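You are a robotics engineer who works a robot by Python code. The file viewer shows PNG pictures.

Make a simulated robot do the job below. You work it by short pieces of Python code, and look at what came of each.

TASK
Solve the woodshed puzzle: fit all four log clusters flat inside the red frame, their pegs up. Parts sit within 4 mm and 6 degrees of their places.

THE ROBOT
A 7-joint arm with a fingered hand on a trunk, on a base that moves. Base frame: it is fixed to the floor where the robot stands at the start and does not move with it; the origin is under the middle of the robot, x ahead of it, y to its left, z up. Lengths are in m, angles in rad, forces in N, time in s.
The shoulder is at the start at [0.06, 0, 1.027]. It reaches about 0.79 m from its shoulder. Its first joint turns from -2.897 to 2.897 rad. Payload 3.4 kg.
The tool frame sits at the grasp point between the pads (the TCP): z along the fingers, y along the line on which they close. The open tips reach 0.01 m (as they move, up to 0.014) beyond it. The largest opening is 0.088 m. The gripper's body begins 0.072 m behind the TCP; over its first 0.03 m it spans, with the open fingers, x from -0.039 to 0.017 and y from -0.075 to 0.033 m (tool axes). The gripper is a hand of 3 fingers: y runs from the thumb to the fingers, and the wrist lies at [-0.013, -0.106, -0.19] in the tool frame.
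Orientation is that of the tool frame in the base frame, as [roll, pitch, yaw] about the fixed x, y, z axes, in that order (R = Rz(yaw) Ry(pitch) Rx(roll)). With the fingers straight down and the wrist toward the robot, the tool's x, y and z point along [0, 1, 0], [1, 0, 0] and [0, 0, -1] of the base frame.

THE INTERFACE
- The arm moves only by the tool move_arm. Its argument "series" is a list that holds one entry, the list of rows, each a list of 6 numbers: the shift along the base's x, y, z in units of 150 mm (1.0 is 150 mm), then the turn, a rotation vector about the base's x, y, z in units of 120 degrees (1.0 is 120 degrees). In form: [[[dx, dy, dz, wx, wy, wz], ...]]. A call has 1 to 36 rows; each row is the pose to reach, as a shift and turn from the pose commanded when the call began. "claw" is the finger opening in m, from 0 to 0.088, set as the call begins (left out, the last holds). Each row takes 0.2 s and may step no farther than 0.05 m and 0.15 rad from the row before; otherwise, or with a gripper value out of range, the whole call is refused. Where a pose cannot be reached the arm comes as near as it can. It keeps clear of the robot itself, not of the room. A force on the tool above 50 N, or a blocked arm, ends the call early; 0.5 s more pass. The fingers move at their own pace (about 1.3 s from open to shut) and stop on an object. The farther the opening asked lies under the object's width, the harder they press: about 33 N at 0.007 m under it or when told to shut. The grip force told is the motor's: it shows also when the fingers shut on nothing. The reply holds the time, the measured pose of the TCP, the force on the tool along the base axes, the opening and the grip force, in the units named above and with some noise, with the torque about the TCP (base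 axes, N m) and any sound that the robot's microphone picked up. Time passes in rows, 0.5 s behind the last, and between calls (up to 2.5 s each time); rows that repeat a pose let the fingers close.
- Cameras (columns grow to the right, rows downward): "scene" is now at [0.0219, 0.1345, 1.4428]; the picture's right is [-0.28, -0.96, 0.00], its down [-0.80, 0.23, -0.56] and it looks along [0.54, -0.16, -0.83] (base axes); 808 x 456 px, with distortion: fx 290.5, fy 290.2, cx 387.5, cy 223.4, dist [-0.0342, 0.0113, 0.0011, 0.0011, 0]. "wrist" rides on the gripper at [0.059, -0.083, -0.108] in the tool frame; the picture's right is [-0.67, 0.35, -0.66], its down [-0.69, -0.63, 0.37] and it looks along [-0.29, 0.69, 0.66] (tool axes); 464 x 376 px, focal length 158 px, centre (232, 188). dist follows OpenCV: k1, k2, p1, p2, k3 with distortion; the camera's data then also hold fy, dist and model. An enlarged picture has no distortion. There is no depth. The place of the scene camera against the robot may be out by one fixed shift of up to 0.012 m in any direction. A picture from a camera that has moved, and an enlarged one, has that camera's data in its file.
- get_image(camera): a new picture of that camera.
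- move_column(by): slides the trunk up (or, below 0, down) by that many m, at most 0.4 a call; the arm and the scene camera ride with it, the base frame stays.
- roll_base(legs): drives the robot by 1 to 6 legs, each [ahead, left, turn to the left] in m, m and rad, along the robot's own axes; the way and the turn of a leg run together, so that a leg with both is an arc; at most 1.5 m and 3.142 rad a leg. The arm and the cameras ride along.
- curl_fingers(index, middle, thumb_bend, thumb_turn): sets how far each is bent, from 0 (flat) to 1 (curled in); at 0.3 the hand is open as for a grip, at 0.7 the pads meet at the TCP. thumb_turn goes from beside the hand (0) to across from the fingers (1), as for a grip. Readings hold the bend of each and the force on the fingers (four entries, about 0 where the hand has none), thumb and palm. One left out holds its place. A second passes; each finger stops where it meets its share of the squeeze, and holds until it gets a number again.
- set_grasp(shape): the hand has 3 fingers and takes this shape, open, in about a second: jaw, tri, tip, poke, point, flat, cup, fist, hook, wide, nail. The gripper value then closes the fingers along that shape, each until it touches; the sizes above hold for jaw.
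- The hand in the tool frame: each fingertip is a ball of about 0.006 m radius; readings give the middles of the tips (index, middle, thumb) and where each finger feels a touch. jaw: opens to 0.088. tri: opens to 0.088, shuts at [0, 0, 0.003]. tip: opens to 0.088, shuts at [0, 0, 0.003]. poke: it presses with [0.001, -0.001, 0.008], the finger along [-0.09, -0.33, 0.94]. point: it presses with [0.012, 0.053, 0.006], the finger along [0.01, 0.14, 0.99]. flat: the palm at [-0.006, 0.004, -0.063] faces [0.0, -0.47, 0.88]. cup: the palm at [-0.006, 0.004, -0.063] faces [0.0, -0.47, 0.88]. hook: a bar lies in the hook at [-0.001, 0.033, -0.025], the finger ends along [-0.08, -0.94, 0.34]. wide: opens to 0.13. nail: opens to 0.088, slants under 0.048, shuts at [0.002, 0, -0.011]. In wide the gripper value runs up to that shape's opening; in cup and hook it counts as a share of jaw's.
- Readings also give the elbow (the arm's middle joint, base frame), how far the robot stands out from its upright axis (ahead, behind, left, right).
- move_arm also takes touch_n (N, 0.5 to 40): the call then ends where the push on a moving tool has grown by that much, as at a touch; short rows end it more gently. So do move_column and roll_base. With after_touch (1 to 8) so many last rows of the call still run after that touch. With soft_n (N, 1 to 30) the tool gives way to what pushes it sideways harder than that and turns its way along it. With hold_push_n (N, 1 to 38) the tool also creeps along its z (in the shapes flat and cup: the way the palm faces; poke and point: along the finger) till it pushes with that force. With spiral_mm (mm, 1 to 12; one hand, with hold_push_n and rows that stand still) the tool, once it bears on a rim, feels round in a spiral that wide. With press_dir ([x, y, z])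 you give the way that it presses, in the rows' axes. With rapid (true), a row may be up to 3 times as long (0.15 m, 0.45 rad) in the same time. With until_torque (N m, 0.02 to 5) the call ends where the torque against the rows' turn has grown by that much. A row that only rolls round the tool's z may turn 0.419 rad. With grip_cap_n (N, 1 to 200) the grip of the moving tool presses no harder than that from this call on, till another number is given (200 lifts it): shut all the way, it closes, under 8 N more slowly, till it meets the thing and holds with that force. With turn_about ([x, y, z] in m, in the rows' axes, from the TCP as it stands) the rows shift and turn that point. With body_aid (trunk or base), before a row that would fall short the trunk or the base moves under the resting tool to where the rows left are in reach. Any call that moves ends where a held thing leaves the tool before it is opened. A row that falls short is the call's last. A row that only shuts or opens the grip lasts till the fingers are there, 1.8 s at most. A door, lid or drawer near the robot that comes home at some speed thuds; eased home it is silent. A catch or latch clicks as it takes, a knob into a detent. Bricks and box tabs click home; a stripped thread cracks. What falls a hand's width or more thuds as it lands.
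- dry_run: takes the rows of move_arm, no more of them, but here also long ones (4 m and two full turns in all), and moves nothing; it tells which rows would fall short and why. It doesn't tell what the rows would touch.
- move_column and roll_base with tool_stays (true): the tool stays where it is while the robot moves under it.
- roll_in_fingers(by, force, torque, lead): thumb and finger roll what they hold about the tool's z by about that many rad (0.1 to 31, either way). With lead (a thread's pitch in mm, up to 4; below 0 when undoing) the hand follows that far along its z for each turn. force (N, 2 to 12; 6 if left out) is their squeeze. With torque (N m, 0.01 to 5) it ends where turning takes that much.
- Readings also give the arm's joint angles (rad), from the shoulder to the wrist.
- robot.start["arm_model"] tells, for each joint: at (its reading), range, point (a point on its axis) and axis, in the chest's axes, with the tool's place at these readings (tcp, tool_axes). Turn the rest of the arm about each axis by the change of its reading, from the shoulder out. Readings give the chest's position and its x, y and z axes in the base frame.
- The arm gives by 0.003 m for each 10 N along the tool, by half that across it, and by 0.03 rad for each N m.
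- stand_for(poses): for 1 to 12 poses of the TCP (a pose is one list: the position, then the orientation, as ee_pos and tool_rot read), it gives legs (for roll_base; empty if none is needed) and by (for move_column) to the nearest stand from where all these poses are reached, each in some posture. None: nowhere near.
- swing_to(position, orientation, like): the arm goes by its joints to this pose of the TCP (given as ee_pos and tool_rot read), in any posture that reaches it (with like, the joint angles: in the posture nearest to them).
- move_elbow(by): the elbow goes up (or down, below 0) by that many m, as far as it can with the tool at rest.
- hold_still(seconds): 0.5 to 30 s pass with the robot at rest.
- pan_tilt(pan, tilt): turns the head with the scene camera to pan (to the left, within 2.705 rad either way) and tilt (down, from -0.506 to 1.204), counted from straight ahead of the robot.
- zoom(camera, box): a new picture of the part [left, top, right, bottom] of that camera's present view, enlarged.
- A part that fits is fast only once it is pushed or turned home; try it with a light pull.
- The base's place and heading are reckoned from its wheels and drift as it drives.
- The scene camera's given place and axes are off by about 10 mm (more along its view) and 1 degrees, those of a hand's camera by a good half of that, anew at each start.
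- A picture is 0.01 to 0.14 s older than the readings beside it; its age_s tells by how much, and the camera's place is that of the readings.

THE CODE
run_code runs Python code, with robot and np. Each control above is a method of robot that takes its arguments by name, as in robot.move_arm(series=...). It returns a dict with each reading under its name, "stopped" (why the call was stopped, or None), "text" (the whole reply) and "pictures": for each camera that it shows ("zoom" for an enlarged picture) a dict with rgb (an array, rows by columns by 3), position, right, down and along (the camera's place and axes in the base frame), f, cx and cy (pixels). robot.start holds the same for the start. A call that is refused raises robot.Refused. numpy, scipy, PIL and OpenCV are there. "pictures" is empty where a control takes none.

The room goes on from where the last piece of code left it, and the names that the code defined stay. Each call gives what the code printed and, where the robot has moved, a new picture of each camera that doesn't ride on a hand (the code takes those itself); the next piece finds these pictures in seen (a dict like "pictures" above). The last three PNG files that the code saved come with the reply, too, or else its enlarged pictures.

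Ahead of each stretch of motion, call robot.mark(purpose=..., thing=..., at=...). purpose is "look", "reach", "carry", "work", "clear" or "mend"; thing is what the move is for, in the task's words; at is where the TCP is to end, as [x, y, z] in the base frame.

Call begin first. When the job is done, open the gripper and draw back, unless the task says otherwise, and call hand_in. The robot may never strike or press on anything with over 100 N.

Request:
begin()

```text
The code runs in /workdir/runs/start0.
time_s: 0.0
ee_pos: [0.3648, -0.1836, 1.0663]
tool_rot: [3.141, 0.0, 1.569]
force: [0.1, 0.0, 0.6]
torque: [0.0, -0.01, -0.01]
grip_width: 0.0873
gripper_force: 0.0
shape: jaw
bend: [0.3, 0.3, 0.3, 0.97]
finger forces: [0.0, 0.0, 0.1, 0.0, 0.0, 0.0]
fingertips: [[0.0054, 0.0488, 0.002], [-0.0089, 0.0502, 0.0028], [0.0005, -0.0494, 0.0005]]
joint angles: [0.52, -0.253, -0.22, 2.033, 0.469, 0.913, -0.953]
elbow: [0.0286, 0.0095, 1.2865]
trunk travel left (down, up): [-0.5, 0.09]
robot x, y, heading: [-0.0066, 0.0, -0.0]
stands out: [0.429, 0.245, 0.239, 0.249]
chest position: [-0.0017, -0.0, 1.0269]
chest axes: [[1.0, 0.0, 0.0007], [0.0, 1.0, -0.0003], [-0.0007, 0.0003, 1.0]]
head pan, tilt: [-0.283, 0.976]
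at 0 s; pictures: scene
```

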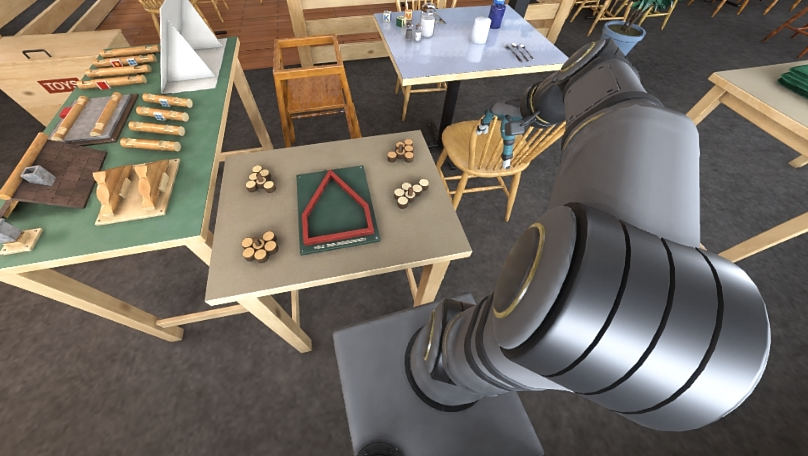

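```python
import pprint
s=robot.start
print(s.keys())
for k,v in s['pictures'].items():
    print(k,{a:(b if a!='rgb' else b.shape) for a,b in v.items()})
pprint.pprint(s['arm_model'])
z=robot.zoom(camera='scene',box=[200,120,480,310])
print(z['text'])
for k,v in z['pictures'].items():
    print(k,{a:(b if a!='rgb' else b.shape) for a,b in v.items()})
```

```text
dict_keys(['stopped', 'text', 'time_s', 'ee_pos', 'tool_rot', 'force', 'torque', 'grip_width', 'gripper_force', 'shape', 'bend', 'finger forces', 'fingertips', 'joint angles', 'elbow', 'trunk travel left (down, up)', 'robot x, y, heading', 'stands out', 'chest position', 'chest axes', 'head pan, tilt', 'pictures', 'arm_model'])
scene {'position': array([0.0219, 0.1345, 1.4428]), 'right': array([-2.784e-01, -9.605e-01,  1.000e-04]), 'down': array([-0.7953,  0.2304, -0.5607]), 'along': array([ 0.5386, -0.1562, -0.828 ]), 'f': 290.5, 'cx': 387.5, 'cy': 223.4, 'fy': 290.2, 'dist': array([-0.0342,  0.0113,  0.0011,  0.0011,  0.    ]), 'model': 'radial', 'age_s': 0.045, 'rgb': (456, 808, 3)}
wrist {'position': array([ 0.2821, -0.1246,  1.1749]), 'right': array([ 0.3468, -0.6696,  0.6567]), 'down': array([-0.6305, -0.6848, -0.3653]), 'along': array([ 0.6945, -0.2873, -0.6597]), 'f': 158.4, 'cx': 232.0, 'cy': 188.0, 'age_s': 0.027, 'rgb': (376, 464, 3)}
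{'at': [0.52063, -0.2536, -0.21939, 2.03296, 0.46914, 0.91298, -0.9526],
 'axis': [[-0.0007, 0.0003, -1.0],
          [0.4974, 0.8675, -0.0001],
          [-0.217, 0.1245, 0.9682],
          [0.6683, 0.7419, 0.0544],
          [0.7337, -0.6452, -0.2132],
          [0.6517, 0.5793, 0.4896],
          [0.6008, -0.0003, -0.7994]],
 'point': [[0.0606, -0.0003, -0.1532],
           [0.0607, -0.0003, 0.0003],
           [0.0438, 0.0094, 0.0759],
           [0.0286, 0.0095, 0.2608],
           [0.1057, -0.0609, 0.273],
           [0.2607, -0.1971, 0.228],
           [0.3027, -0.1972, 0.172]],
 'range': [[-2.86234, 2.86234],
           [-1.46608, 2.05949],
           [-2.56563, 2.56563],
           [0.03491, 2.56563],
           [-2.86234, 2.86234],
           [-2.00713, 2.00713],
           [-3.00197, 3.00197]],
 'slides': [False, False, False, False, False, False, False],
 'tcp': [0.3664, -0.1845, 0.038],
 'tool_axes': [[0.0005, 1.0, 0.0],
               [1.0, -0.0005, -0.0012],
               [-0.0012, 0.0, -1.0]]}
2.35 times; it has an f, cx and cy of its own
zoom {'position': array([0.0219, 0.1345, 1.4428]), 'right': array([-2.784e-01, -9.605e-01,  1.000e-04]), 'down': array([-0.7953,  0.2304, -0.5607]), 'along': array([ 0.5386, -0.1562, -0.828 ]), 'f': 683.8, 'cx': 519.2, 'cy': 248.4, 'age_s': 0.045, 'rgb': (455, 808, 3)}
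at 0 s; pictures: 002_zoom.png
```

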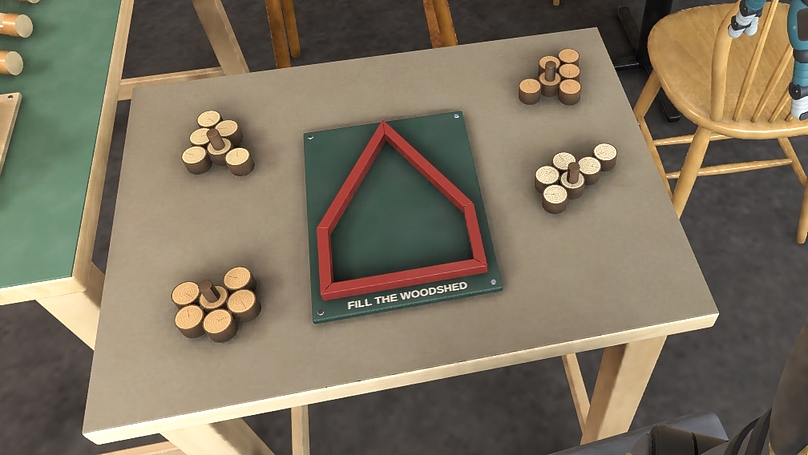

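```python
from PIL import Image
import pickle
Z={}
boxes={'A':[232,158,292,203],'B':[228,222,292,270],'C':[372,128,432,173],'D':[380,170,440,215],'F':[280,155,400,265]}
for k,b in boxes.items():
    z=robot.zoom(camera='scene',box=b); Z[k]=z['pictures']['zoom']; print(k,z['text'],Z[k]['rgb'].shape,Z[k]['f'],Z[k]['cx'],Z[k]['cy'])
W0=robot.get_image(camera='wrist')['pictures']['wrist']
im=np.vstack([np.hstack([Z['A']['rgb'],Z['C']['rgb']]),np.hstack([Z['B']['rgb'],Z['D']['rgb']])])
Image.fromarray(im).save('cl.png')
Image.fromarray(Z['F']['rgb']).save('F.png')
Image.fromarray(W0['rgb']).resize((928,752),Image.LANCZOS).save('W.png')
```

```text
A 9.93 times; it has an f, cx and cy of its own (455, 808, 3) 2885.3 1662.7 659.1
B 9.37 times; it has an f, cx and cy of its own (455, 808, 3) 2723.3 1610.0 14.2
C 10.03 times; it has an f, cx and cy of its own (455, 808, 3) 2912.4 258.3 961.7
D 10.08 times; it has an f, cx and cy of its own (455, 808, 3) 2928.9 176.7 540.3
F 4.11 times; it has an f, cx and cy of its own (455, 808, 3) 1193.2 600.8 283.3
at 0 s; pictures: cl.png, F.png, W.png
```

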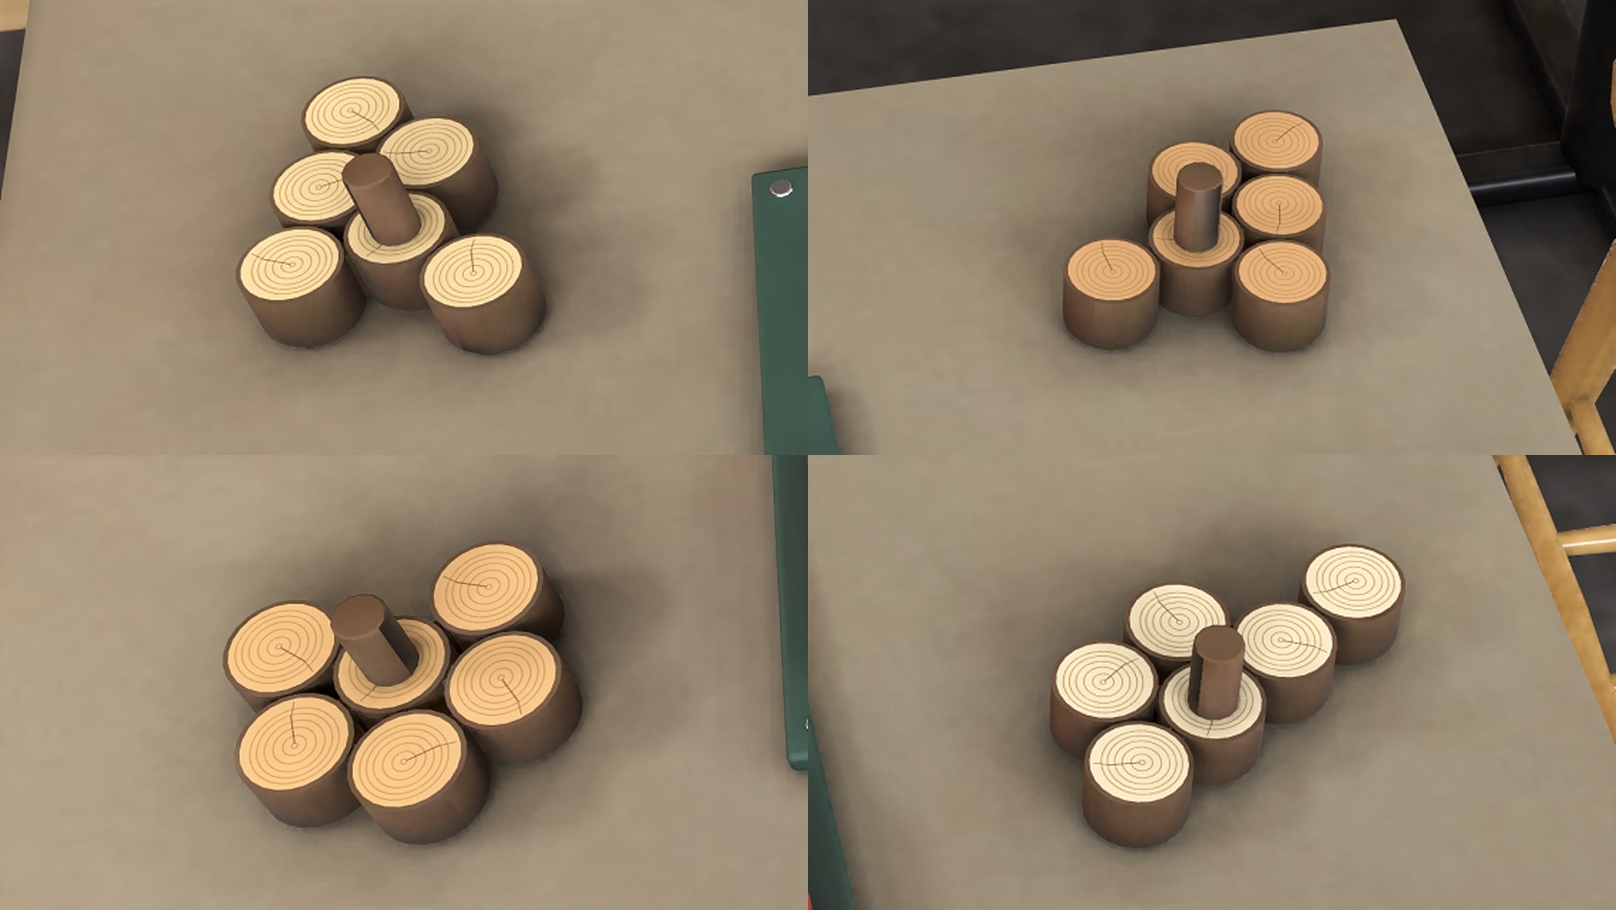

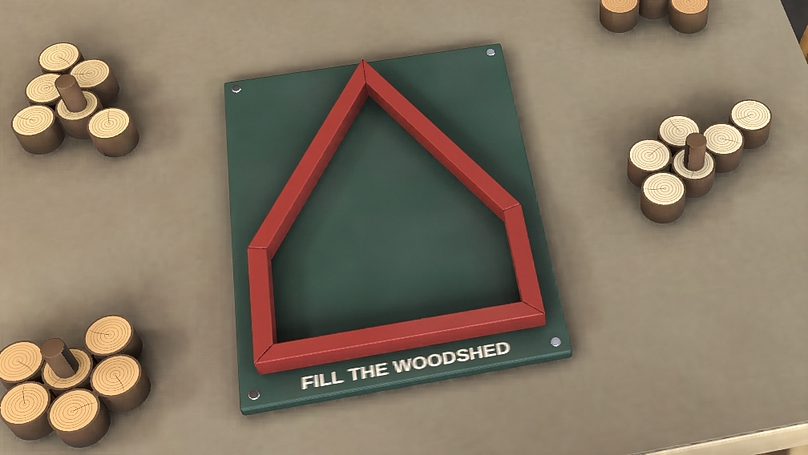

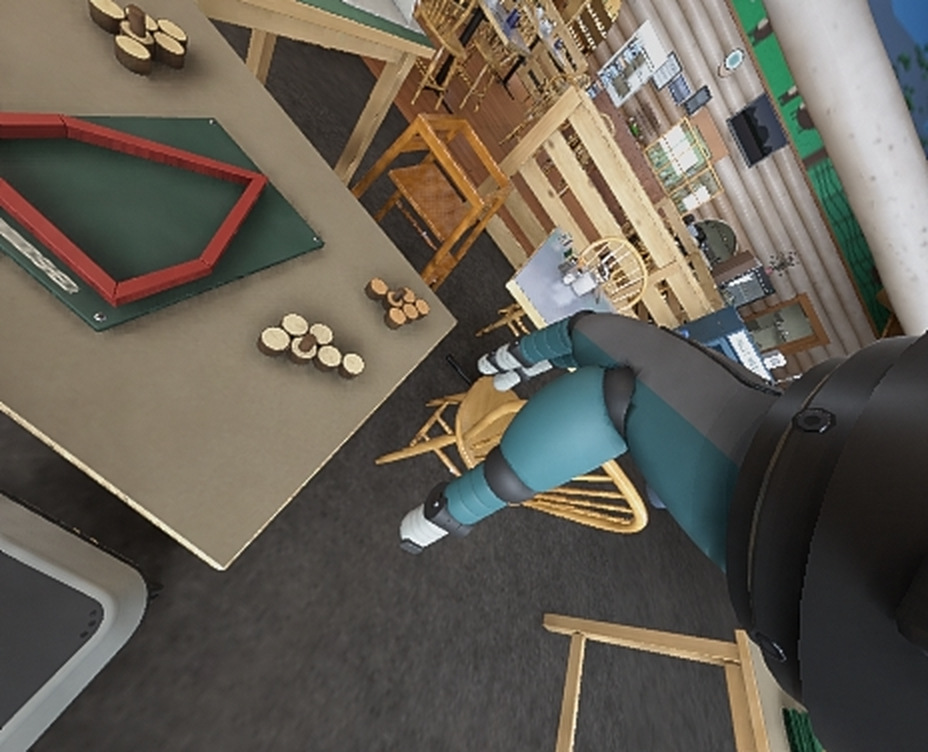

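```python
ZW={}
bw={'A':[35,0,105,57],'C':[168,125,230,175],'D':[120,140,190,197],'F':[0,40,175,182]}
for k,b in bw.items():
    z=robot.zoom(camera='wrist',box=b); ZW[k]=z['pictures']['zoom']; print(k,z['text'],ZW[k]['rgb'].shape,ZW[k]['f'],ZW[k]['cx'],ZW[k]['cy'])
im=np.vstack([np.hstack([ZW['A']['rgb'],ZW['C']['rgb']]),np.hstack([ZW['F']['rgb'],ZW['D']['rgb']])])
Image.fromarray(im).resize((im.shape[1]*3//2,im.shape[0]*3//2),Image.LANCZOS).save('clw.png')
print(ZW['A'])
```

```text
A 6.60 times; it has an f, cx and cy of its own (376, 464, 3) 1044.9 1300.6 1240.1
C 7.48 times; it has an f, cx and cy of its own (376, 464, 3) 1185.5 479.0 472.4
D 6.60 times; it has an f, cx and cy of its own (376, 464, 3) 1044.9 739.9 316.6
F 2.65 times; it has an f, cx and cy of its own (376, 464, 3) 419.4 614.3 391.9
{'position': array([ 0.2821, -0.1246,  1.1749]), 'right': array([ 0.3468, -0.6696,  0.6567]), 'down': array([-0.6305, -0.6848, -0.3653]), 'along': array([ 0.6945, -0.2873, -0.6597]), 'f': 1044.9, 'cx': 1300.6, 'cy': 1240.1, 'age_s': 0.027, 'rgb': array([[[145, 130, 105],
        [146, 130, 105],
        [149, 134, 109],
        ...,
        [152, 131,  94],
        [155, 133,  97],
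        [154, 134,  97]],

       [[145, 129, 105],
        [147, 131, 107],
        [150, 133, 109],
        ...,
        [153, 131,  95],
        [155, 133,  96],
        [154, 133,  96]],

       [[146, 130, 105],
        [148, 132, 107],
        [149, 132, 109],
        ...,
        [152, 130,  93],
        [153, 132,  95],
        [152, 131,  94]],

       ...,

       [[132, 118,  97],
        [134, 120,  99],
        [137, 122, 101],
        ...,
        [146, 133, 109],
        [149, 136, 111],
        [148, 135, 109]],

       [[128, 113,  92],
        [133, 118,  97],
        [135, 120,  99],
        ...,
        [146, 133, 108],
        [148, 135, 110],
        [149, 136, 110]],

       [[129, 114,  93],
        [129, 115,  94],
        [131, 118,  97],
        ...,
        [145, 133, 108],
        [145, 132, 106],
        [148, 134, 108]]], shape=(376, 464, 3), dtype=uint8)}
at 0 s; pictures: clw.png
```

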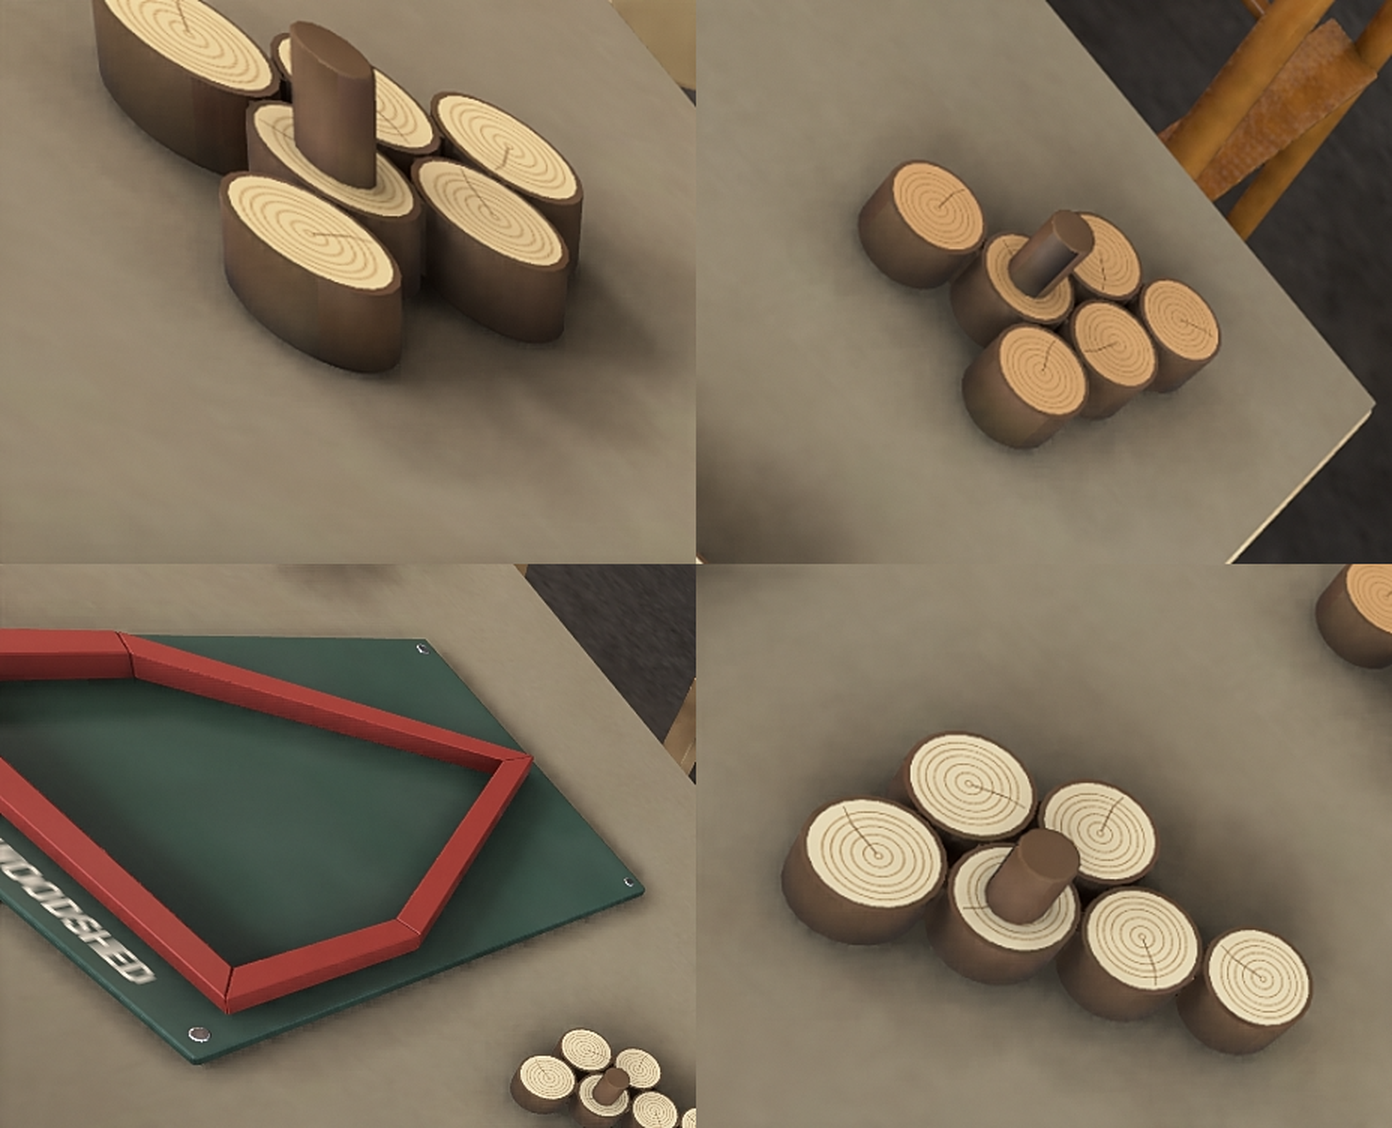

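```python
def ray(p,u,v):
    d=p['along']+p['right']*(u-p['cx'])/p['f']+p['down']*(v-p['cy'])/p['f']
    return np.array(p['position']),d/np.linalg.norm(d)
def proj(p,X):
    d=np.asarray(X)-p['position']; z=d@p['along']
    return np.stack([p['cx']+p['f']*(d@p['right'])/z,p['cy']+p['f']*(d@p['down'])/z],-1)
def onz(p,u,v,z):
    o,d=ray(p,u,v); return o+d*(z-o[2])/d[2]
def tri(rs):
    A=np.zeros((3,3));b=np.zeros(3)
    for o,d in rs:
        M=np.eye(3)-np.outer(d,d);A+=M;b+=M@o
    X=np.linalg.solve(A,b)
    return X,[np.linalg.norm(np.cross(X-o,d)) for o,d in rs]
S={'A':{1:(351,110),2:(429,151),3:(321,187),5:(292,264),6:(473,272),'p':(367,171)},
'C':{1:(1276,141),3:(1279,205),5:(1112,270),6:(1283,272),'p':(1199,177)},
'B':{1:(489,587),2:(280,647),4:(502,679),5:(294,745),6:(405,761),'p':(358,617)},
'D':{1:(1355,581),2:(1179,622),3:(1281,640),4:(1104,682),6:(1142,762),'p':(1219,644)}}
off={'A':(0,0),'C':(808,0),'B':(0,455),'D':(808,455)}
S={k:{i:(u-off[k][0],v-off[k][1]) for i,(u,v) in d.items()} for k,d in S.items()}
Wp={'A':{5:(186,33),6:(313,233),1:(508,147),2:(491,213),'p':(331,50)},
'C':{5:(939,207),6:(1043,370),3:(1114,345),1:(1181,320),'p':(1073,232)},
'D':{4:(968,783),6:(878,855),2:(1101,832),3:(1142,937),1:(1262,978),'p':(1050,853)}}
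offw={'A':(0,0),'C':(696,0),'D':(696,564)}
Wp={k:{i:((u-offw[k][0]+.5)/1.5-.5,(v-offw[k][1]+.5)/1.5-.5) for i,(u,v) in d.items()} for k,d in Wp.items()}
np.set_printoptions(precision=4,suppress=True,linewidth=160)
for k in Wp:
    for i in Wp[k]:
        X,e=tri([ray(Z[k],*S[k][i]),ray(ZW[k],*Wp[k][i])]); print(k,i,X,np.round(e,4))
```

```text
A 5 [0.6845 0.3633 0.8012] [0.0023 0.0023]
A 6 [0.6674 0.3124 0.8004] [0.0022 0.0022]
A 1 [0.7476 0.3453 0.7991] [0.0019 0.0019]
A 2 [0.7214 0.3226 0.8006] [0.002 0.002]
A p [0.6908 0.3329 0.8256] [0.002 0.002]
C 5 [ 0.7032 -0.079   0.7837] [0.0032 0.0032]
C 6 [ 0.691  -0.1338  0.7792] [0.0036 0.0036]
C 3 [ 0.7267 -0.1444  0.7748] [0.0033 0.0033]
C 1 [ 0.7619 -0.155   0.7719] [0.0025 0.0025]
C p [ 0.7153 -0.1113  0.8048] [0.0029 0.0029]
D 4 [ 0.5299 -0.0506  0.7983] [0.0047 0.0047]
D 6 [ 0.4974 -0.0519  0.8003] [0.0051 0.0051]
D 2 [ 0.5485 -0.0793  0.7946] [0.0047 0.0047]
D 3 [ 0.5328 -0.1058  0.795 ] [0.0053 0.0053]
D 1 [ 0.5507 -0.1355  0.792 ] [0.0053 0.0053]
D p [ 0.5154 -0.0787  0.8218] [0.0048 0.0048]
at 0 s; pictures: none, as the robot has not moved
```

```python
import cv2
for k in S:
    P={i:onz(Z[k],*uv,0.795) for i,uv in S[k].items() if i!='p'}
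    print(k,{i:np.round(p[:2],4).tolist() for i,p in P.items()}, onz(Z[k],*S[k]['p'],0.82))
    ks=list(P)
    print(sorted([round(float(np.linalg.norm(P[a]-P[b])),4) for a in ks for b in ks if a<b]))
Fs={'bl':(275,342),'br':(523,302),'r':(503,210),'top':(368,83),'l':(268,248)}
for k,uv in Fs.items(): print(k,onz(Z['F'],*uv,0.795))
FZ={}
for k,b in {'bl':[292,228,322,258],'br':[358,215,388,245],'r':[355,192,385,222],'top':[315,160,345,190],'l':[290,200,320,230]}.items():
    b=[b[0]-10,b[1]-3,b[2]+10,b[3]+3]
    FZ[k]=robot.zoom(camera='scene',box=b)['pictures']['zoom']
im=np.vstack([np.hstack([FZ['top']['rgb'],FZ['top']['rgb']*0]),np.hstack([FZ['l']['rgb'],FZ['r']['rgb']]),np.hstack([FZ['bl']['rgb'],FZ['br']['rgb']])])
Image.fromarray(im).save('fz.png')
```

```text
A {1: [0.7552, 0.347], 2: [0.7304, 0.3245], 3: [0.7241, 0.3569], 5: [0.6943, 0.3661], 6: [0.676, 0.3143]} [0.6999 0.3351 0.82  ]
[0.0313, 0.0326, 0.033, 0.0334, 0.0549, 0.0551, 0.0554, 0.0638, 0.0643, 0.0857]
C {1: [0.74, -0.1462], 3: [0.7101, -0.1372], 5: [0.6961, -0.0762], 6: [0.68, -0.1285]} [ 0.7029 -0.1066  0.82  ]
[0.0311, 0.0314, 0.0547, 0.0626, 0.0626, 0.0826]
B {1: [0.4922, 0.3239], 2: [0.4884, 0.3802], 4: [0.461, 0.3221], 5: [0.4557, 0.377], 6: [0.4425, 0.3486]} [0.4742 0.3506 0.82  ]
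[0.0312, 0.0314, 0.0323, 0.0328, 0.0552, 0.0556, 0.0558, 0.0565, 0.0642, 0.0645]
D {1: [0.5548, -0.1339], 2: [0.5541, -0.079], 3: [0.5392, -0.1053], 4: [0.5384, -0.051], 6: [0.5073, -0.0525]} [ 0.5227 -0.0789  0.82  ]
[0.0302, 0.0311, 0.032, 0.0326, 0.0537, 0.0543, 0.055, 0.0617, 0.0845, 0.0942]
bl [0.4576 0.2234 0.795 ]
br [0.4433 0.0649 0.795 ]
r [0.5201 0.0597 0.795 ]
top [0.6631 0.1279 0.795 ]
l [0.5327 0.2182 0.795 ]
at 0 s; pictures: fz.png
```

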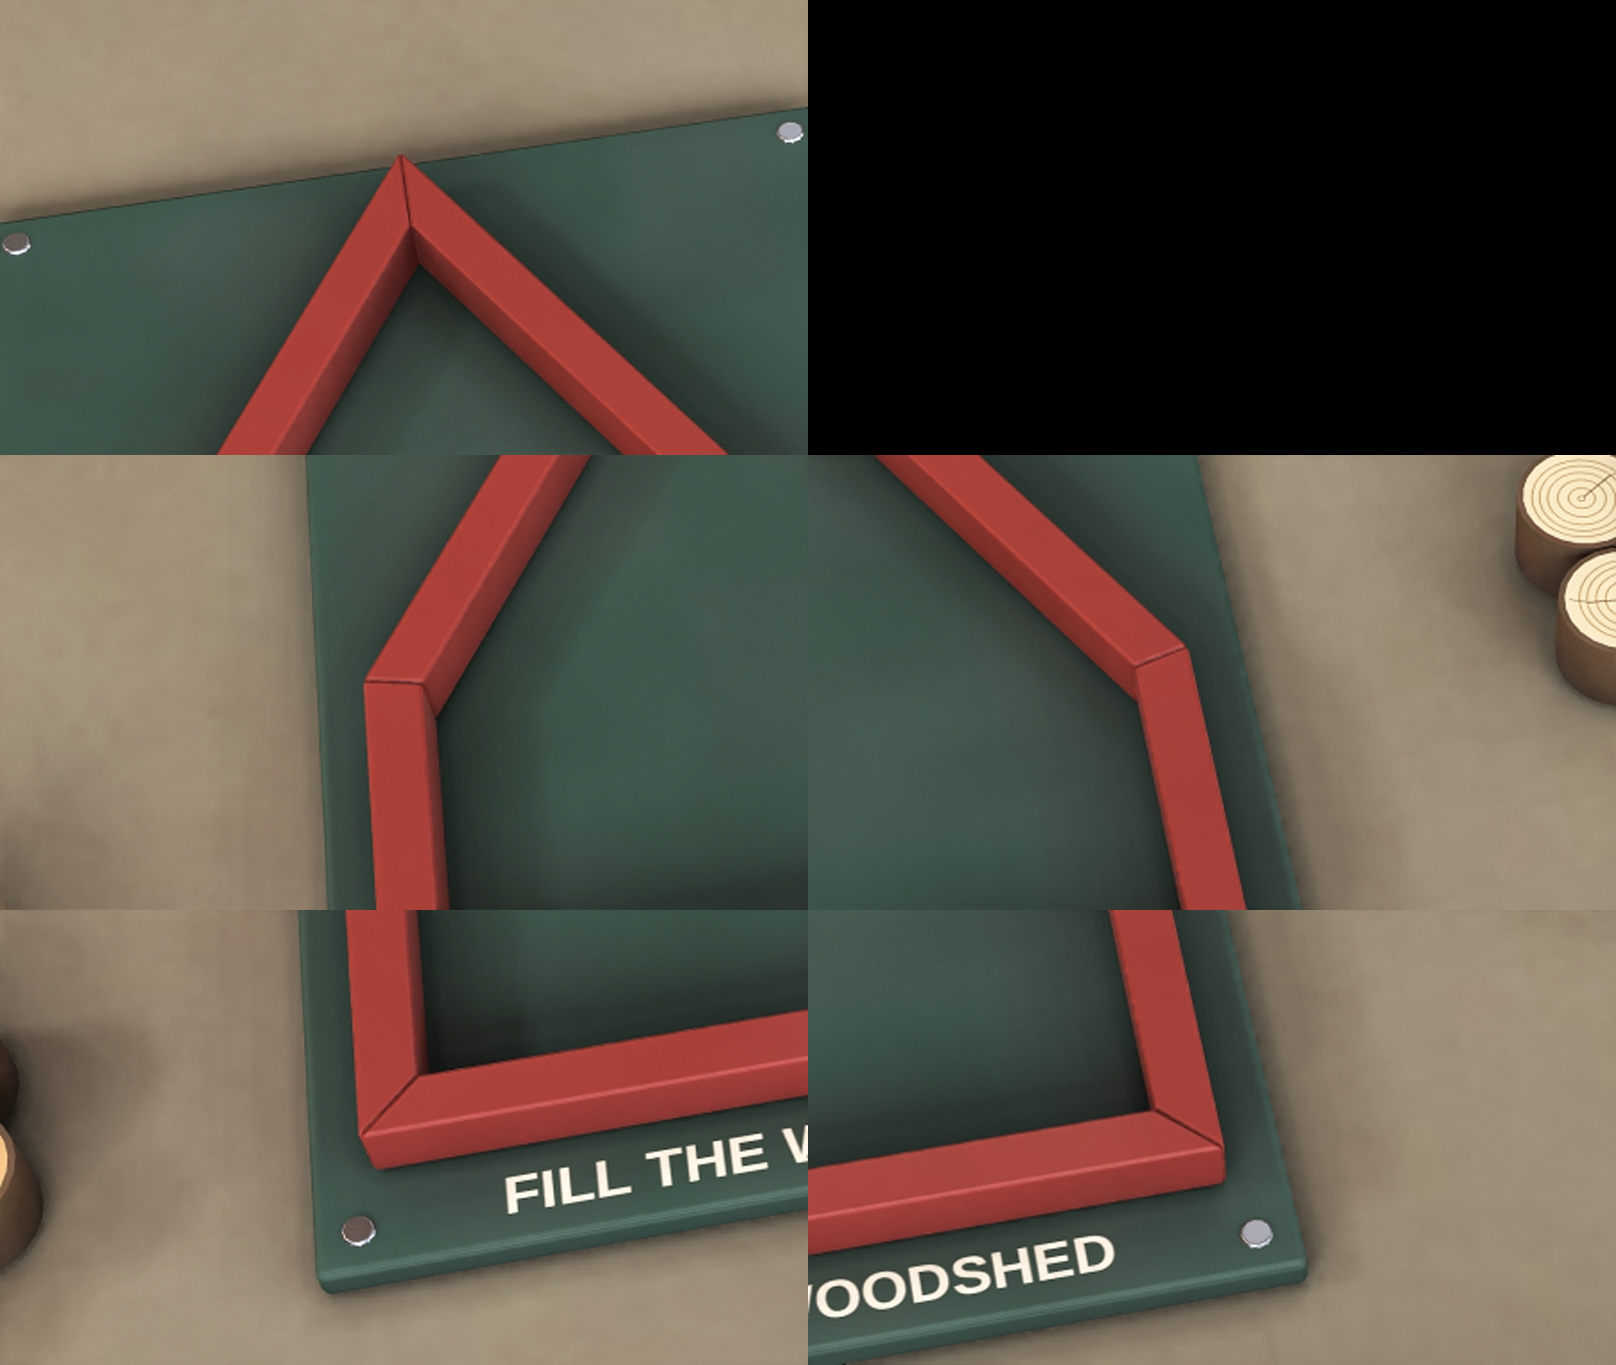

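```python
from scipy.optimize import least_squares
import itertools
S['A'][4]=(395,228);S['C'][2]=(1194-808,172);S['C'][4]=(1197-808,238);S['B'][3]=(392,663-455);S['D'][5]=(1212-808,701-455)
pegid={'A':4,'B':3,'C':4,'D':5}
def rot(a): return np.array([[np.cos(a),-np.sin(a)],[np.sin(a),np.cos(a)]])
Bm=np.array([[1,.5],[0,np.sqrt(3)/2]])
shape={};pose0={}
for k in 'ABCD':
    P={i:onz(Z[k],*S[k][i],0.795)[:2] for i in range(1,7)}
    c=P[pegid[k]]
    best=None
    for a in np.radians(np.arange(-30,30,.1)):
        q=np.array([np.linalg.solve(Bm,rot(-a)@(P[i]-c)/0.0318) for i in range(1,7)])
        e=((q-np.round(q))**2).sum()
        if best is None or e<best[0]: best=(e,a,np.round(q).astype(int))
    shape[k]=best[2];pose0[k]=(c,best[1]);print(k,best[0],np.degrees(best[1]),best[2].tolist(),c)
# frame coordinates: u = right (-y), v = ahead (+x): right-handed seen from above
cells=[]
for r,n in enumerate([5,4,5,4,3,2,1]):
    for j in range(n): cells.append(((j-(n-1)/2),r*np.sqrt(3)/2))
cells=np.array(cells)
pl={}
for k in 'ABCD':
    pl[k]=[]
    xy=shape[k]@Bm.T
    for m in range(6):
        q=xy@rot(m*np.pi/3).T
        for ci,c in enumerate(cells):
            d=np.linalg.norm((q+c)[:,None]-cells[None],axis=2)
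            if (d.min(1)<.01).all(): pl[k].append((m,ci,frozenset(d.argmin(1).tolist())))
sols=[]
for a in pl['A']:
  for b in pl['B']:
    if a[2]&b[2]: continue
    for c in pl['C']:
      if c[2]&(a[2]|b[2]): continue
      for d in pl['D']:
        if not d[2]&(a[2]|b[2]|c[2]): sols.append(dict(A=a,B=b,C=c,D=d))
print(len(sols))
fa=np.arctan2(0.0649-0.2234,0.4433-0.4576)
print('frame u angle',np.degrees(fa))
for so in sols:
    lab=['?']*24
    for k,(m,ci,cs) in so.items():
        for c in cs: lab[c]=k.lower()
        lab[ci]=k
        print(k,m,ci,'turn',(np.degrees(fa+m*np.pi/3-pose0[k][1])+180)%360-180)
    i=0;rows=[]
    for n in [5,4,5,4,3,2,1]:
        rows.append(' '*(5-n)+' '.join(lab[i:i+n]));i+=n
    print('\n'.join(rows[::-1]))
```

```text
A 0.0058248451210679165 -18.79999999999984 [[1, 1], [1, 0], [0, 1], [0, 0], [-1, 1], [0, -1]] [0.7006 0.3359]
B 0.0025741305231380485 4.50000000000049 [[1, -1], [0, 1], [0, 0], [0, -1], [-1, 1], [-1, 0]] [0.4746 0.3508]
C 0.002945659534153203 -16.199999999999804 [[2, -1], [1, 0], [1, -1], [0, 0], [-1, 1], [0, -1]] [ 0.7027 -0.1068]
D 0.005346006413384759 0.3000000000004306 [[2, -2], [1, 0], [1, -1], [0, 1], [0, 0], [-1, 1]] [ 0.523  -0.0786]
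1
frame u angle -95.15531471685141
A 5 16 turn -136.35531471685158
B 3 5 turn 80.34468528314812
C 0 7 turn -78.9553147168516
D 5 21 turn -155.45531471685183
    d
   D d
  d d a
 d a A a
b b c a a
 B b C c
b b c c c
at 0 s; pictures: none, as the robot has not moved
```

```python
sc=robot.start['pictures']['scene']
def rayd(p,u,v):
    K=np.array([[p['f'],0,p['cx']],[0,p['fy'],p['cy']],[0,0,1]])
    x,y=cv2.undistortPoints(np.array([[[u,v]]],float),K,p['dist'])[0,0]
    d=p['along']+p['right']*x+p['down']*y
    return np.array(p['position']),d/np.linalg.norm(d)
def onzd(p,u,v,z):
    o,d=rayd(p,u,v); return o+d*(z-o[2])/d[2]
for n,uv in dict(nl=(205,302),nr=(471,251),fr=(420,130),fl=(225,156)).items(): print(n,onzd(sc,*uv,0.77))
for z in (0.2,0.3,0.4): print(z,onzd(sc,333,332,z),onzd(sc,472,293,z))
print('leg foot L',onzd(sc,306,351,0), onzd(sc,420,310,0))
z=robot.zoom(camera='scene',box=[190,230,530,456])
Image.fromarray(z['pictures']['zoom']['rgb']).resize((1616,910),Image.LANCZOS).save('base.png')
ZB=z['pictures']['zoom']
```

```text
nl [0.3632 0.4908 0.77  ]
nr [ 0.314  -0.1791  0.77  ]
fr [ 0.8173 -0.2177  0.77  ]
fl [0.8766 0.4577 0.77  ]
0.2 [0.3714 0.2682 0.2   ] [ 0.3654 -0.3573  0.2   ]
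0.3 [0.3432 0.2575 0.3   ] [ 0.3377 -0.3177  0.3   ]
0.4 [0.3151 0.2467 0.4   ] [ 0.3101 -0.2781  0.4   ]
leg foot L [0.3772 0.4265 0.    ] [ 0.4125 -0.148   0.    ]
at 0 s; pictures: base.png
```

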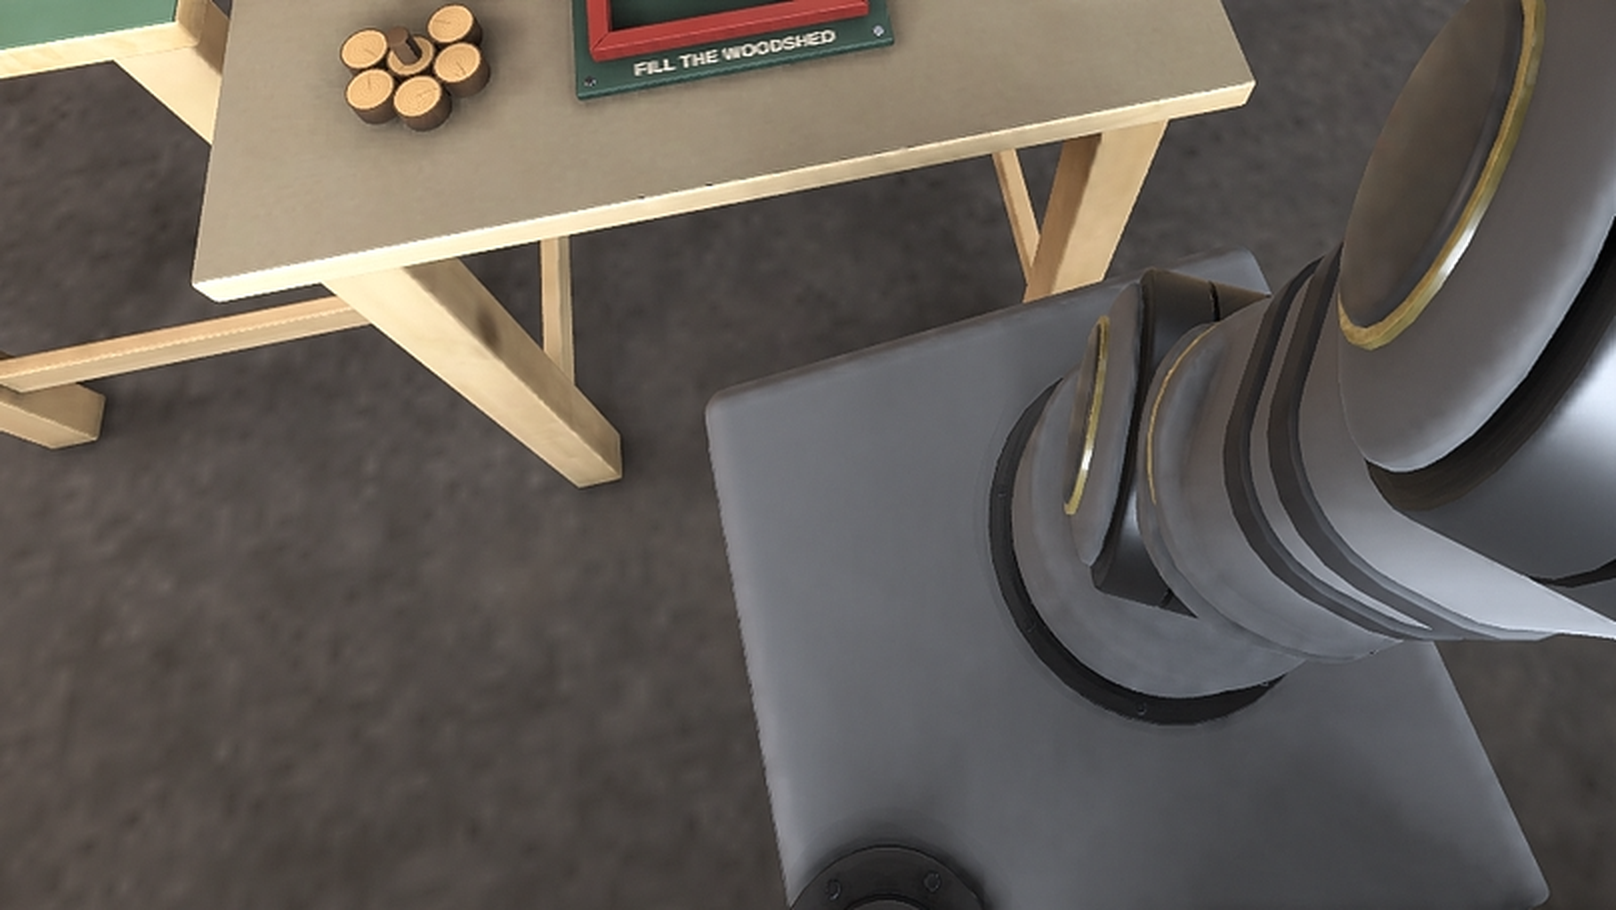

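```python
from scipy.spatial.transform import Rotation as R
am=robot.start['arm_model']
AX=np.array(am['axis']);AX/=np.linalg.norm(AX,axis=1)[:,None];PT=np.array(am['point']);Q0=np.array(am['at']);RG=np.array(am['range'])
T0=np.array(am['tcp']);TA=np.array(am['tool_axes']).T
def rv(a,t):
    K=np.array([[0,-a[2],a[1]],[a[2],0,-a[0]],[-a[1],a[0],0]]);return np.eye(3)+np.sin(t)*K+(1-np.cos(t))*K@K
def fk(q):
    Rm=np.eye(3);t=np.zeros(3);pts=[];axs=[]
    for i in range(7):
        pts.append(Rm@PT[i]+t);axs.append(Rm@AX[i])
        Ri=rv(AX[i],q[i]-Q0[i]);t=t+Rm@(PT[i]-Ri@PT[i]);Rm=Rm@Ri
    return Rm@T0+t,Rm@TA,np.array(pts),np.array(axs)
def Rtool(psi): # psi = heading of the tool's y axis
    return R.from_euler('xyz',[np.pi,0,np.pi/2+psi]).as_matrix()
def ik(p,Rd,q,it=60):
    q=q.copy();mid=RG.mean(1);half=(RG[:,1]-RG[:,0])/2
    for n in range(it):
        t,Rm,pts,axs=fk(q)
        e=np.r_[p-t,0.3*R.from_matrix(Rd@Rm.T).as_rotvec()]
        J=np.vstack([np.cross(axs,t-pts).T,0.3*axs.T])
        Ji=J.T@np.linalg.inv(J@J.T+1e-4*np.eye(6))
        g=-0.15*((q-mid)/half)**5*(n<it-10)
        dq=Ji@e+(np.eye(7)-Ji@J)@g
        dq*=min(1,0.3/np.abs(dq).max())
        q=np.clip(q+dq,RG[:,0],RG[:,1])
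    return q,np.linalg.norm(e)
for q4 in (0.035,0.3,0.5,0.7,1.0):
    q=Q0.copy();q[3]=q4;pts=fk(q)[2];print(q4,np.linalg.norm(pts[5]-pts[1]))
ub=np.array([np.cos(fa),np.sin(fa)]);vb=rot(np.pi/2)@ub
org=np.array([0.4505,0.1441])+vb*0.0165
so=sols[0]
tgt={k:org+0.032*(cells[so[k][1]][0]*ub+cells[so[k][1]][1]*vb) for k in 'ABCD'}
turn={k:(fa+so[k][0]*np.pi/3-pose0[k][1]+np.pi)%(2*np.pi)-np.pi for k in 'ABCD'}
print(tgt)
chest=np.array([0.075,0.13,1.027])
for nm,xy in [(k,pose0[k][0]) for k in 'ABCD']+[('t'+k,tgt[k]) for k in 'ABCD']:
    out={}
    for sgn in (1,-1):
        q=Q0.copy()
        for a in range(0,181,15):
            q,e=ik(np.r_[xy,0.81]-chest,Rtool(np.radians(sgn*a)),q,40)
            out[sgn*a]=(e,np.minimum(q-RG[:,0],RG[:,1]-q).min())
    print(nm,' '.join(f"{a}:{m:.1f}" for a,(e,m) in sorted(out.items()) if e<1e-3))
```

```text
0.035 0.57209191509888
0.3 0.5748607817946447
0.5 0.5703238502707987
0.7 0.560132737874236
1.0 0.5344883129318042
{'A': array([0.5483, 0.1192]), 'B': array([0.4988, 0.1879]), 'C': array([0.4931, 0.1242]), 'D': array([0.6064, 0.1461])}
A -45:0.8 -30:1.0 -15:1.1 0:1.1 15:1.1 30:1.1 45:0.9 60:0.8 75:0.7
B -165:0.1 -150:0.2 -135:0.2 -120:0.2 -105:0.2 -90:0.3 -75:0.3 -60:0.3 -45:0.4 -30:0.4 -15:0.4 0:0.3 15:0.1 30:0.3 45:0.3 60:0.4 75:0.5 90:0.5 105:0.4 120:0.4 135:0.3 150:0.3 165:0.2 180:0.2
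C -90:0.5 -75:0.7 -60:0.8 -45:0.9 -30:1.0 -15:1.1 0:1.0 15:0.9 30:0.5
D -180:0.2 -165:0.3 -150:0.4 -135:0.5 -120:0.7 -105:0.8 -90:0.7 -75:0.6 -60:0.5 -45:0.4 -30:0.4 -15:0.4 0:0.5 15:0.6 30:0.8 45:0.9 60:0.9 75:0.8 90:0.6 105:0.5 120:0.3 135:0.2 150:0.1 165:0.0
tA -180:0.2 -165:0.2 -150:0.2 -135:0.3 -120:0.4 -105:0.5 -90:0.7 -75:0.6 -60:0.5 -45:0.4 -30:0.3 -15:0.3 0:0.3 15:0.3 30:0.4 45:0.5 60:0.7 75:0.8 90:0.9 105:0.8 120:0.6 135:0.5 150:0.4 165:0.3 180:0.2
tB -180:0.3 -165:0.3 -150:0.3 -135:0.3 -120:0.4 -105:0.5 -90:0.7 -75:0.5 -60:0.4 -45:0.3 -30:0.2 -15:0.1 0:0.1 15:0.1 30:0.2 45:0.3 60:0.4 75:0.5 90:0.6 105:0.7 120:0.8 135:0.7 150:0.5 165:0.4 180:0.3
tC -180:0.3 -165:0.3 -150:0.3 -135:0.4 -120:0.5 -105:0.6 -90:0.5 -75:0.4 -60:0.3 -45:0.2 -30:0.1 -15:0.1 0:0.1 15:0.1 30:0.2 45:0.3 60:0.4 75:0.5 90:0.7 105:0.8 120:0.7 135:0.6 150:0.5 165:0.4 180:0.3
tD -150:0.1 -135:0.3 -120:0.5 -105:0.7 -90:0.8 -75:0.8 -60:0.8 -45:0.7 -30:0.6 -15:0.6 0:0.6 15:0.6 30:0.7 45:0.8 60:0.9 75:1.0 90:0.9 105:0.7 120:0.5 135:0.3 150:0.1
at 0 s; pictures: none, as the robot has not moved
```

```python
robot.mark(purpose='reach',thing='pale log cluster (near right)',at=[0.445,-0.059,1.066])
r=robot.roll_base(legs=[[0.08,0.125,0.0]])
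print(r['text'])
for i in range(4):
    g=robot.get_image(camera='wrist'); p=g['pictures']['wrist']; print(g.keys() if i==0 else '',p['position'],p['right'],p['along'])
Image.fromarray(p['rgb']).resize((928,752),Image.LANCZOS).save('W.png')
```

```text
time_s: 2.8
ee_pos: [0.425, -0.0799, 1.0655]
tool_rot: [3.14, 0.002, 1.561]
force: [-0.6, -0.5, 0.0]
torque: [0.03, 0.0, 0.0]
grip_width: 0.0874
gripper_force: 0.2
shape: jaw
bend: [0.3, 0.3, 0.3, 0.97]
finger forces: [0.0, 0.0, 0.0, 0.0, 0.0, 0.1]
fingertips: [[0.0054, 0.0488, 0.002], [-0.0089, 0.0502, 0.0028], [0.0005, -0.0494, 0.0005]]
joint angles: [0.52, -0.253, -0.22, 2.033, 0.469, 0.911, -0.953]
elbow: [0.0922, 0.1183, 1.2893]
trunk travel left (down, up): [-0.5, 0.09]
robot x, y, heading: [0.064, 0.1072, -0.007]
stands out: [0.428, 0.28, 0.267, 0.273]
chest position: [0.0622, 0.1082, 1.0268]
chest axes: [[0.9999, -0.0104, 0.0017], [0.0104, 0.9999, 0.0004], [-0.0017, -0.0003, 1.0]]
head pan, tilt: [-0.283, 0.976]
hardest press of base, trunk or arm so far: 49 N
stops so far: 1
stopped in leg 1: the robot was blocked (no touch is felt); the commanded pose is now the measured one
dict_keys(['stopped', 'text', 'taken', 'pictures']) [ 0.3439 -0.0211  1.1747] [ 0.3403 -0.673   0.6568] [ 0.6929 -0.2926 -0.659 ]
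 [ 0.3439 -0.0211  1.1747] [ 0.3403 -0.673   0.6568] [ 0.6929 -0.2926 -0.659 ]
 [ 0.3439 -0.0211  1.1747] [ 0.3403 -0.673   0.6568] [ 0.6929 -0.2926 -0.659 ]
 [ 0.3439 -0.0211  1.1747] [ 0.3403 -0.673   0.6568] [ 0.6929 -0.2926 -0.659 ]
at 3 s; hardest press of base, trunk or arm so far: 49 N; pictures: scene, W.png
```

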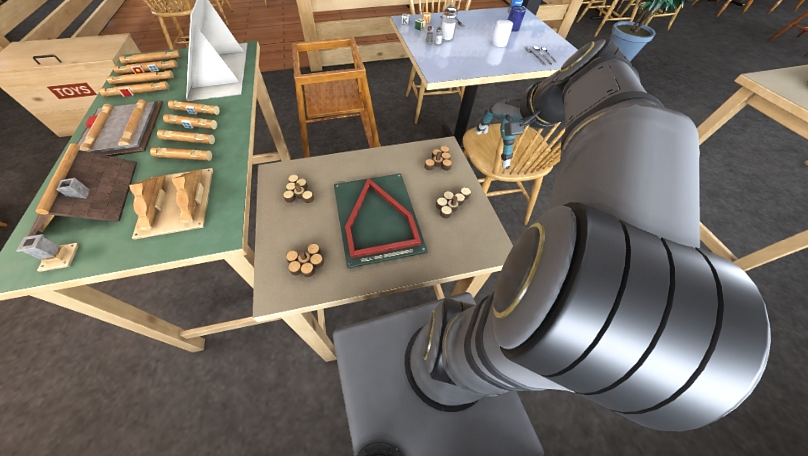

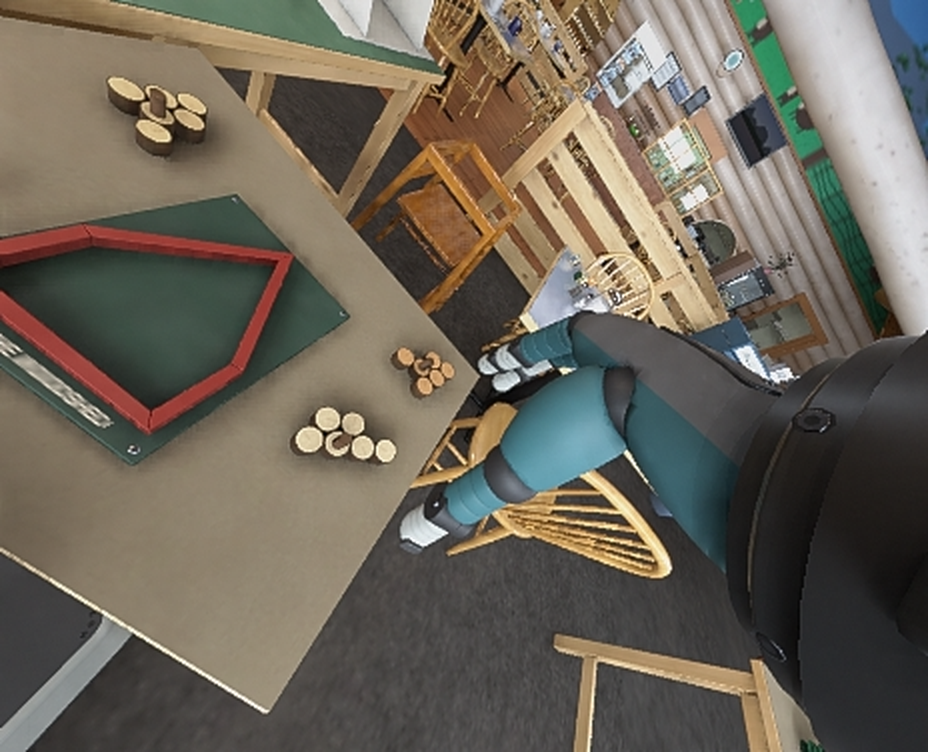

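```python
rlast=r
sc1=seen['scene']
print(sc1['position'],sc1['right'],sc1['along'])
def zoomat(cam,X,half,full=None):
    full=full or robot.get_image(camera=cam)['pictures'][cam]
    X=np.asarray(X);d=X-full['position'];zc=d@full['along']
    u,v=proj(full,X)
    if 'dist' in full:
        x,y=(u-full['cx'])/full['f'],(v-full['cy'])/full['f'];r2=x*x+y*y;k=1+full['dist'][0]*r2+full['dist'][1]*r2*r2
        u,v=full['cx']+full['f']*x*k,full['cy']+full['f']*y*k
    h=half*full['f']/zc;H,W=full['rgb'].shape[:2]
    hx=h*W/H
    b=[max(0,u-hx),max(0,v-h),min(W,u+hx),min(H,v+h)]
    return robot.zoom(camera=cam,box=[float(x) for x in b])['pictures']['zoom']
Z1={k:zoomat('scene',np.r_[pose0[k][0],0.79],0.075,sc1) for k in 'ABCD'}
Z1['F']=zoomat('scene',[0.545,0.137,0.79],0.135,sc1)
w1=robot.get_image(camera='wrist')['pictures']['wrist']
ZW1={k:zoomat('wrist',np.r_[pose0[k][0],0.79],0.075,w1) for k in 'ACD'}
ZW1['F']=zoomat('wrist',[0.54,0.14,0.79],0.15,w1)
def draw(p,pts,col=(255,0,255),im=None):
    im=p['rgb'].copy() if im is None else im
    for u,v in proj(p,np.array(pts)).reshape(-1,2): cv2.circle(im,(int(round(u)),int(round(v))),3,col,-1)
    return im
ims=[draw(Z1[k],[onz(Z[k],*S[k][i],0.795) for i in range(1,7)]) for k in 'ACBD']
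Image.fromarray(np.vstack([np.hstack(ims[:2]),np.hstack(ims[2:])])).save('cl.png')
chest=np.array(r['chest position'])
for nm,xy in [(k,pose0[k][0]) for k in 'ABCD']+[('t'+k,tgt[k]) for k in 'ABCD']:
    out={}
    for sgn in (1,-1):
        q=Q0.copy()
        for a in range(0,121,10):
            q,e=ik(np.r_[xy,0.81]-chest,Rtool(np.radians(sgn*a)),q,40)
            out[sgn*a]=(e,np.minimum(q-RG[:,0],RG[:,1]-q).min())
    print(nm,' '.join(f"{a}:{m:.1f}" for a,(e,m) in sorted(out.items()) if e<1e-3))
```

```text
[0.0857 0.2409 1.4429] [-0.2886 -0.9575 -0.0008] [ 0.5377 -0.1613 -0.8275]
A -40:0.5 -30:0.8 -20:0.9 -10:1.0 0:1.1 10:1.1 20:1.0 30:1.0 40:0.9 50:0.8 60:0.7 70:0.5
B -120:0.2 -110:0.2 -100:0.2 -90:0.2 -80:0.3 -70:0.3 -60:0.3 -50:0.3 -40:0.4 -30:0.4 -20:0.4 -10:0.5 0:0.4 10:0.2 30:0.4 40:0.4 50:0.4 60:0.5 70:0.5 80:0.5 90:0.4 100:0.4 110:0.4 120:0.4
C -80:0.7 -70:0.7 -60:0.8 -50:0.9 -40:0.9 -30:1.0 -20:1.0 -10:1.0 0:1.0 10:0.9 20:0.8 30:0.5
D -120:0.6 -110:0.7 -100:0.8 -90:0.7 -80:0.6 -70:0.5 -60:0.5 -50:0.5 -40:0.4 -30:0.4 -20:0.4 -10:0.5 0:0.5 10:0.6 20:0.6 30:0.7 40:0.8 50:0.9 60:1.0 70:0.9 80:0.8 90:0.7 100:0.5 110:0.4 120:0.3
tA -120:0.4 -110:0.5 -100:0.5 -90:0.6 -80:0.8 -70:0.7 -60:0.6 -50:0.5 -40:0.5 -30:0.4 -20:0.4 -10:0.4 0:0.4 10:0.4 20:0.4 30:0.5 40:0.5 50:0.6 60:0.7 70:0.8 80:0.9 90:1.0 100:0.9 110:0.8 120:0.6
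tB -120:0.4 -110:0.4 -100:0.5 -90:0.6 -80:0.7 -70:0.6 -60:0.5 -50:0.4 -40:0.3 -30:0.3 -20:0.2 -10:0.2 0:0.2 10:0.2 20:0.2 30:0.2 40:0.3 50:0.3 60:0.4 70:0.5 80:0.6 90:0.7 100:0.8 110:0.8 120:0.9
tC -120:0.5 -110:0.5 -100:0.6 -90:0.6 -80:0.5 -70:0.4 -60:0.4 -50:0.3 -40:0.2 -30:0.2 -20:0.1 -10:0.1 0:0.1 10:0.1 20:0.2 30:0.2 40:0.3 50:0.4 60:0.4 70:0.5 80:0.6 90:0.7 100:0.8 110:0.8 120:0.8
tD -120:0.4 -110:0.6 -100:0.7 -90:0.8 -80:0.8 -70:0.8 -60:0.8 -50:0.8 -40:0.7 -30:0.7 -20:0.6 -10:0.6 0:0.6 10:0.6 20:0.7 30:0.7 40:0.8 50:0.9 60:1.0 70:1.0 80:1.0 90:0.9 100:0.8 110:0.6 120:0.5
at 3 s; hardest press of base, trunk or arm so far: 49 N; pictures: cl.png
```

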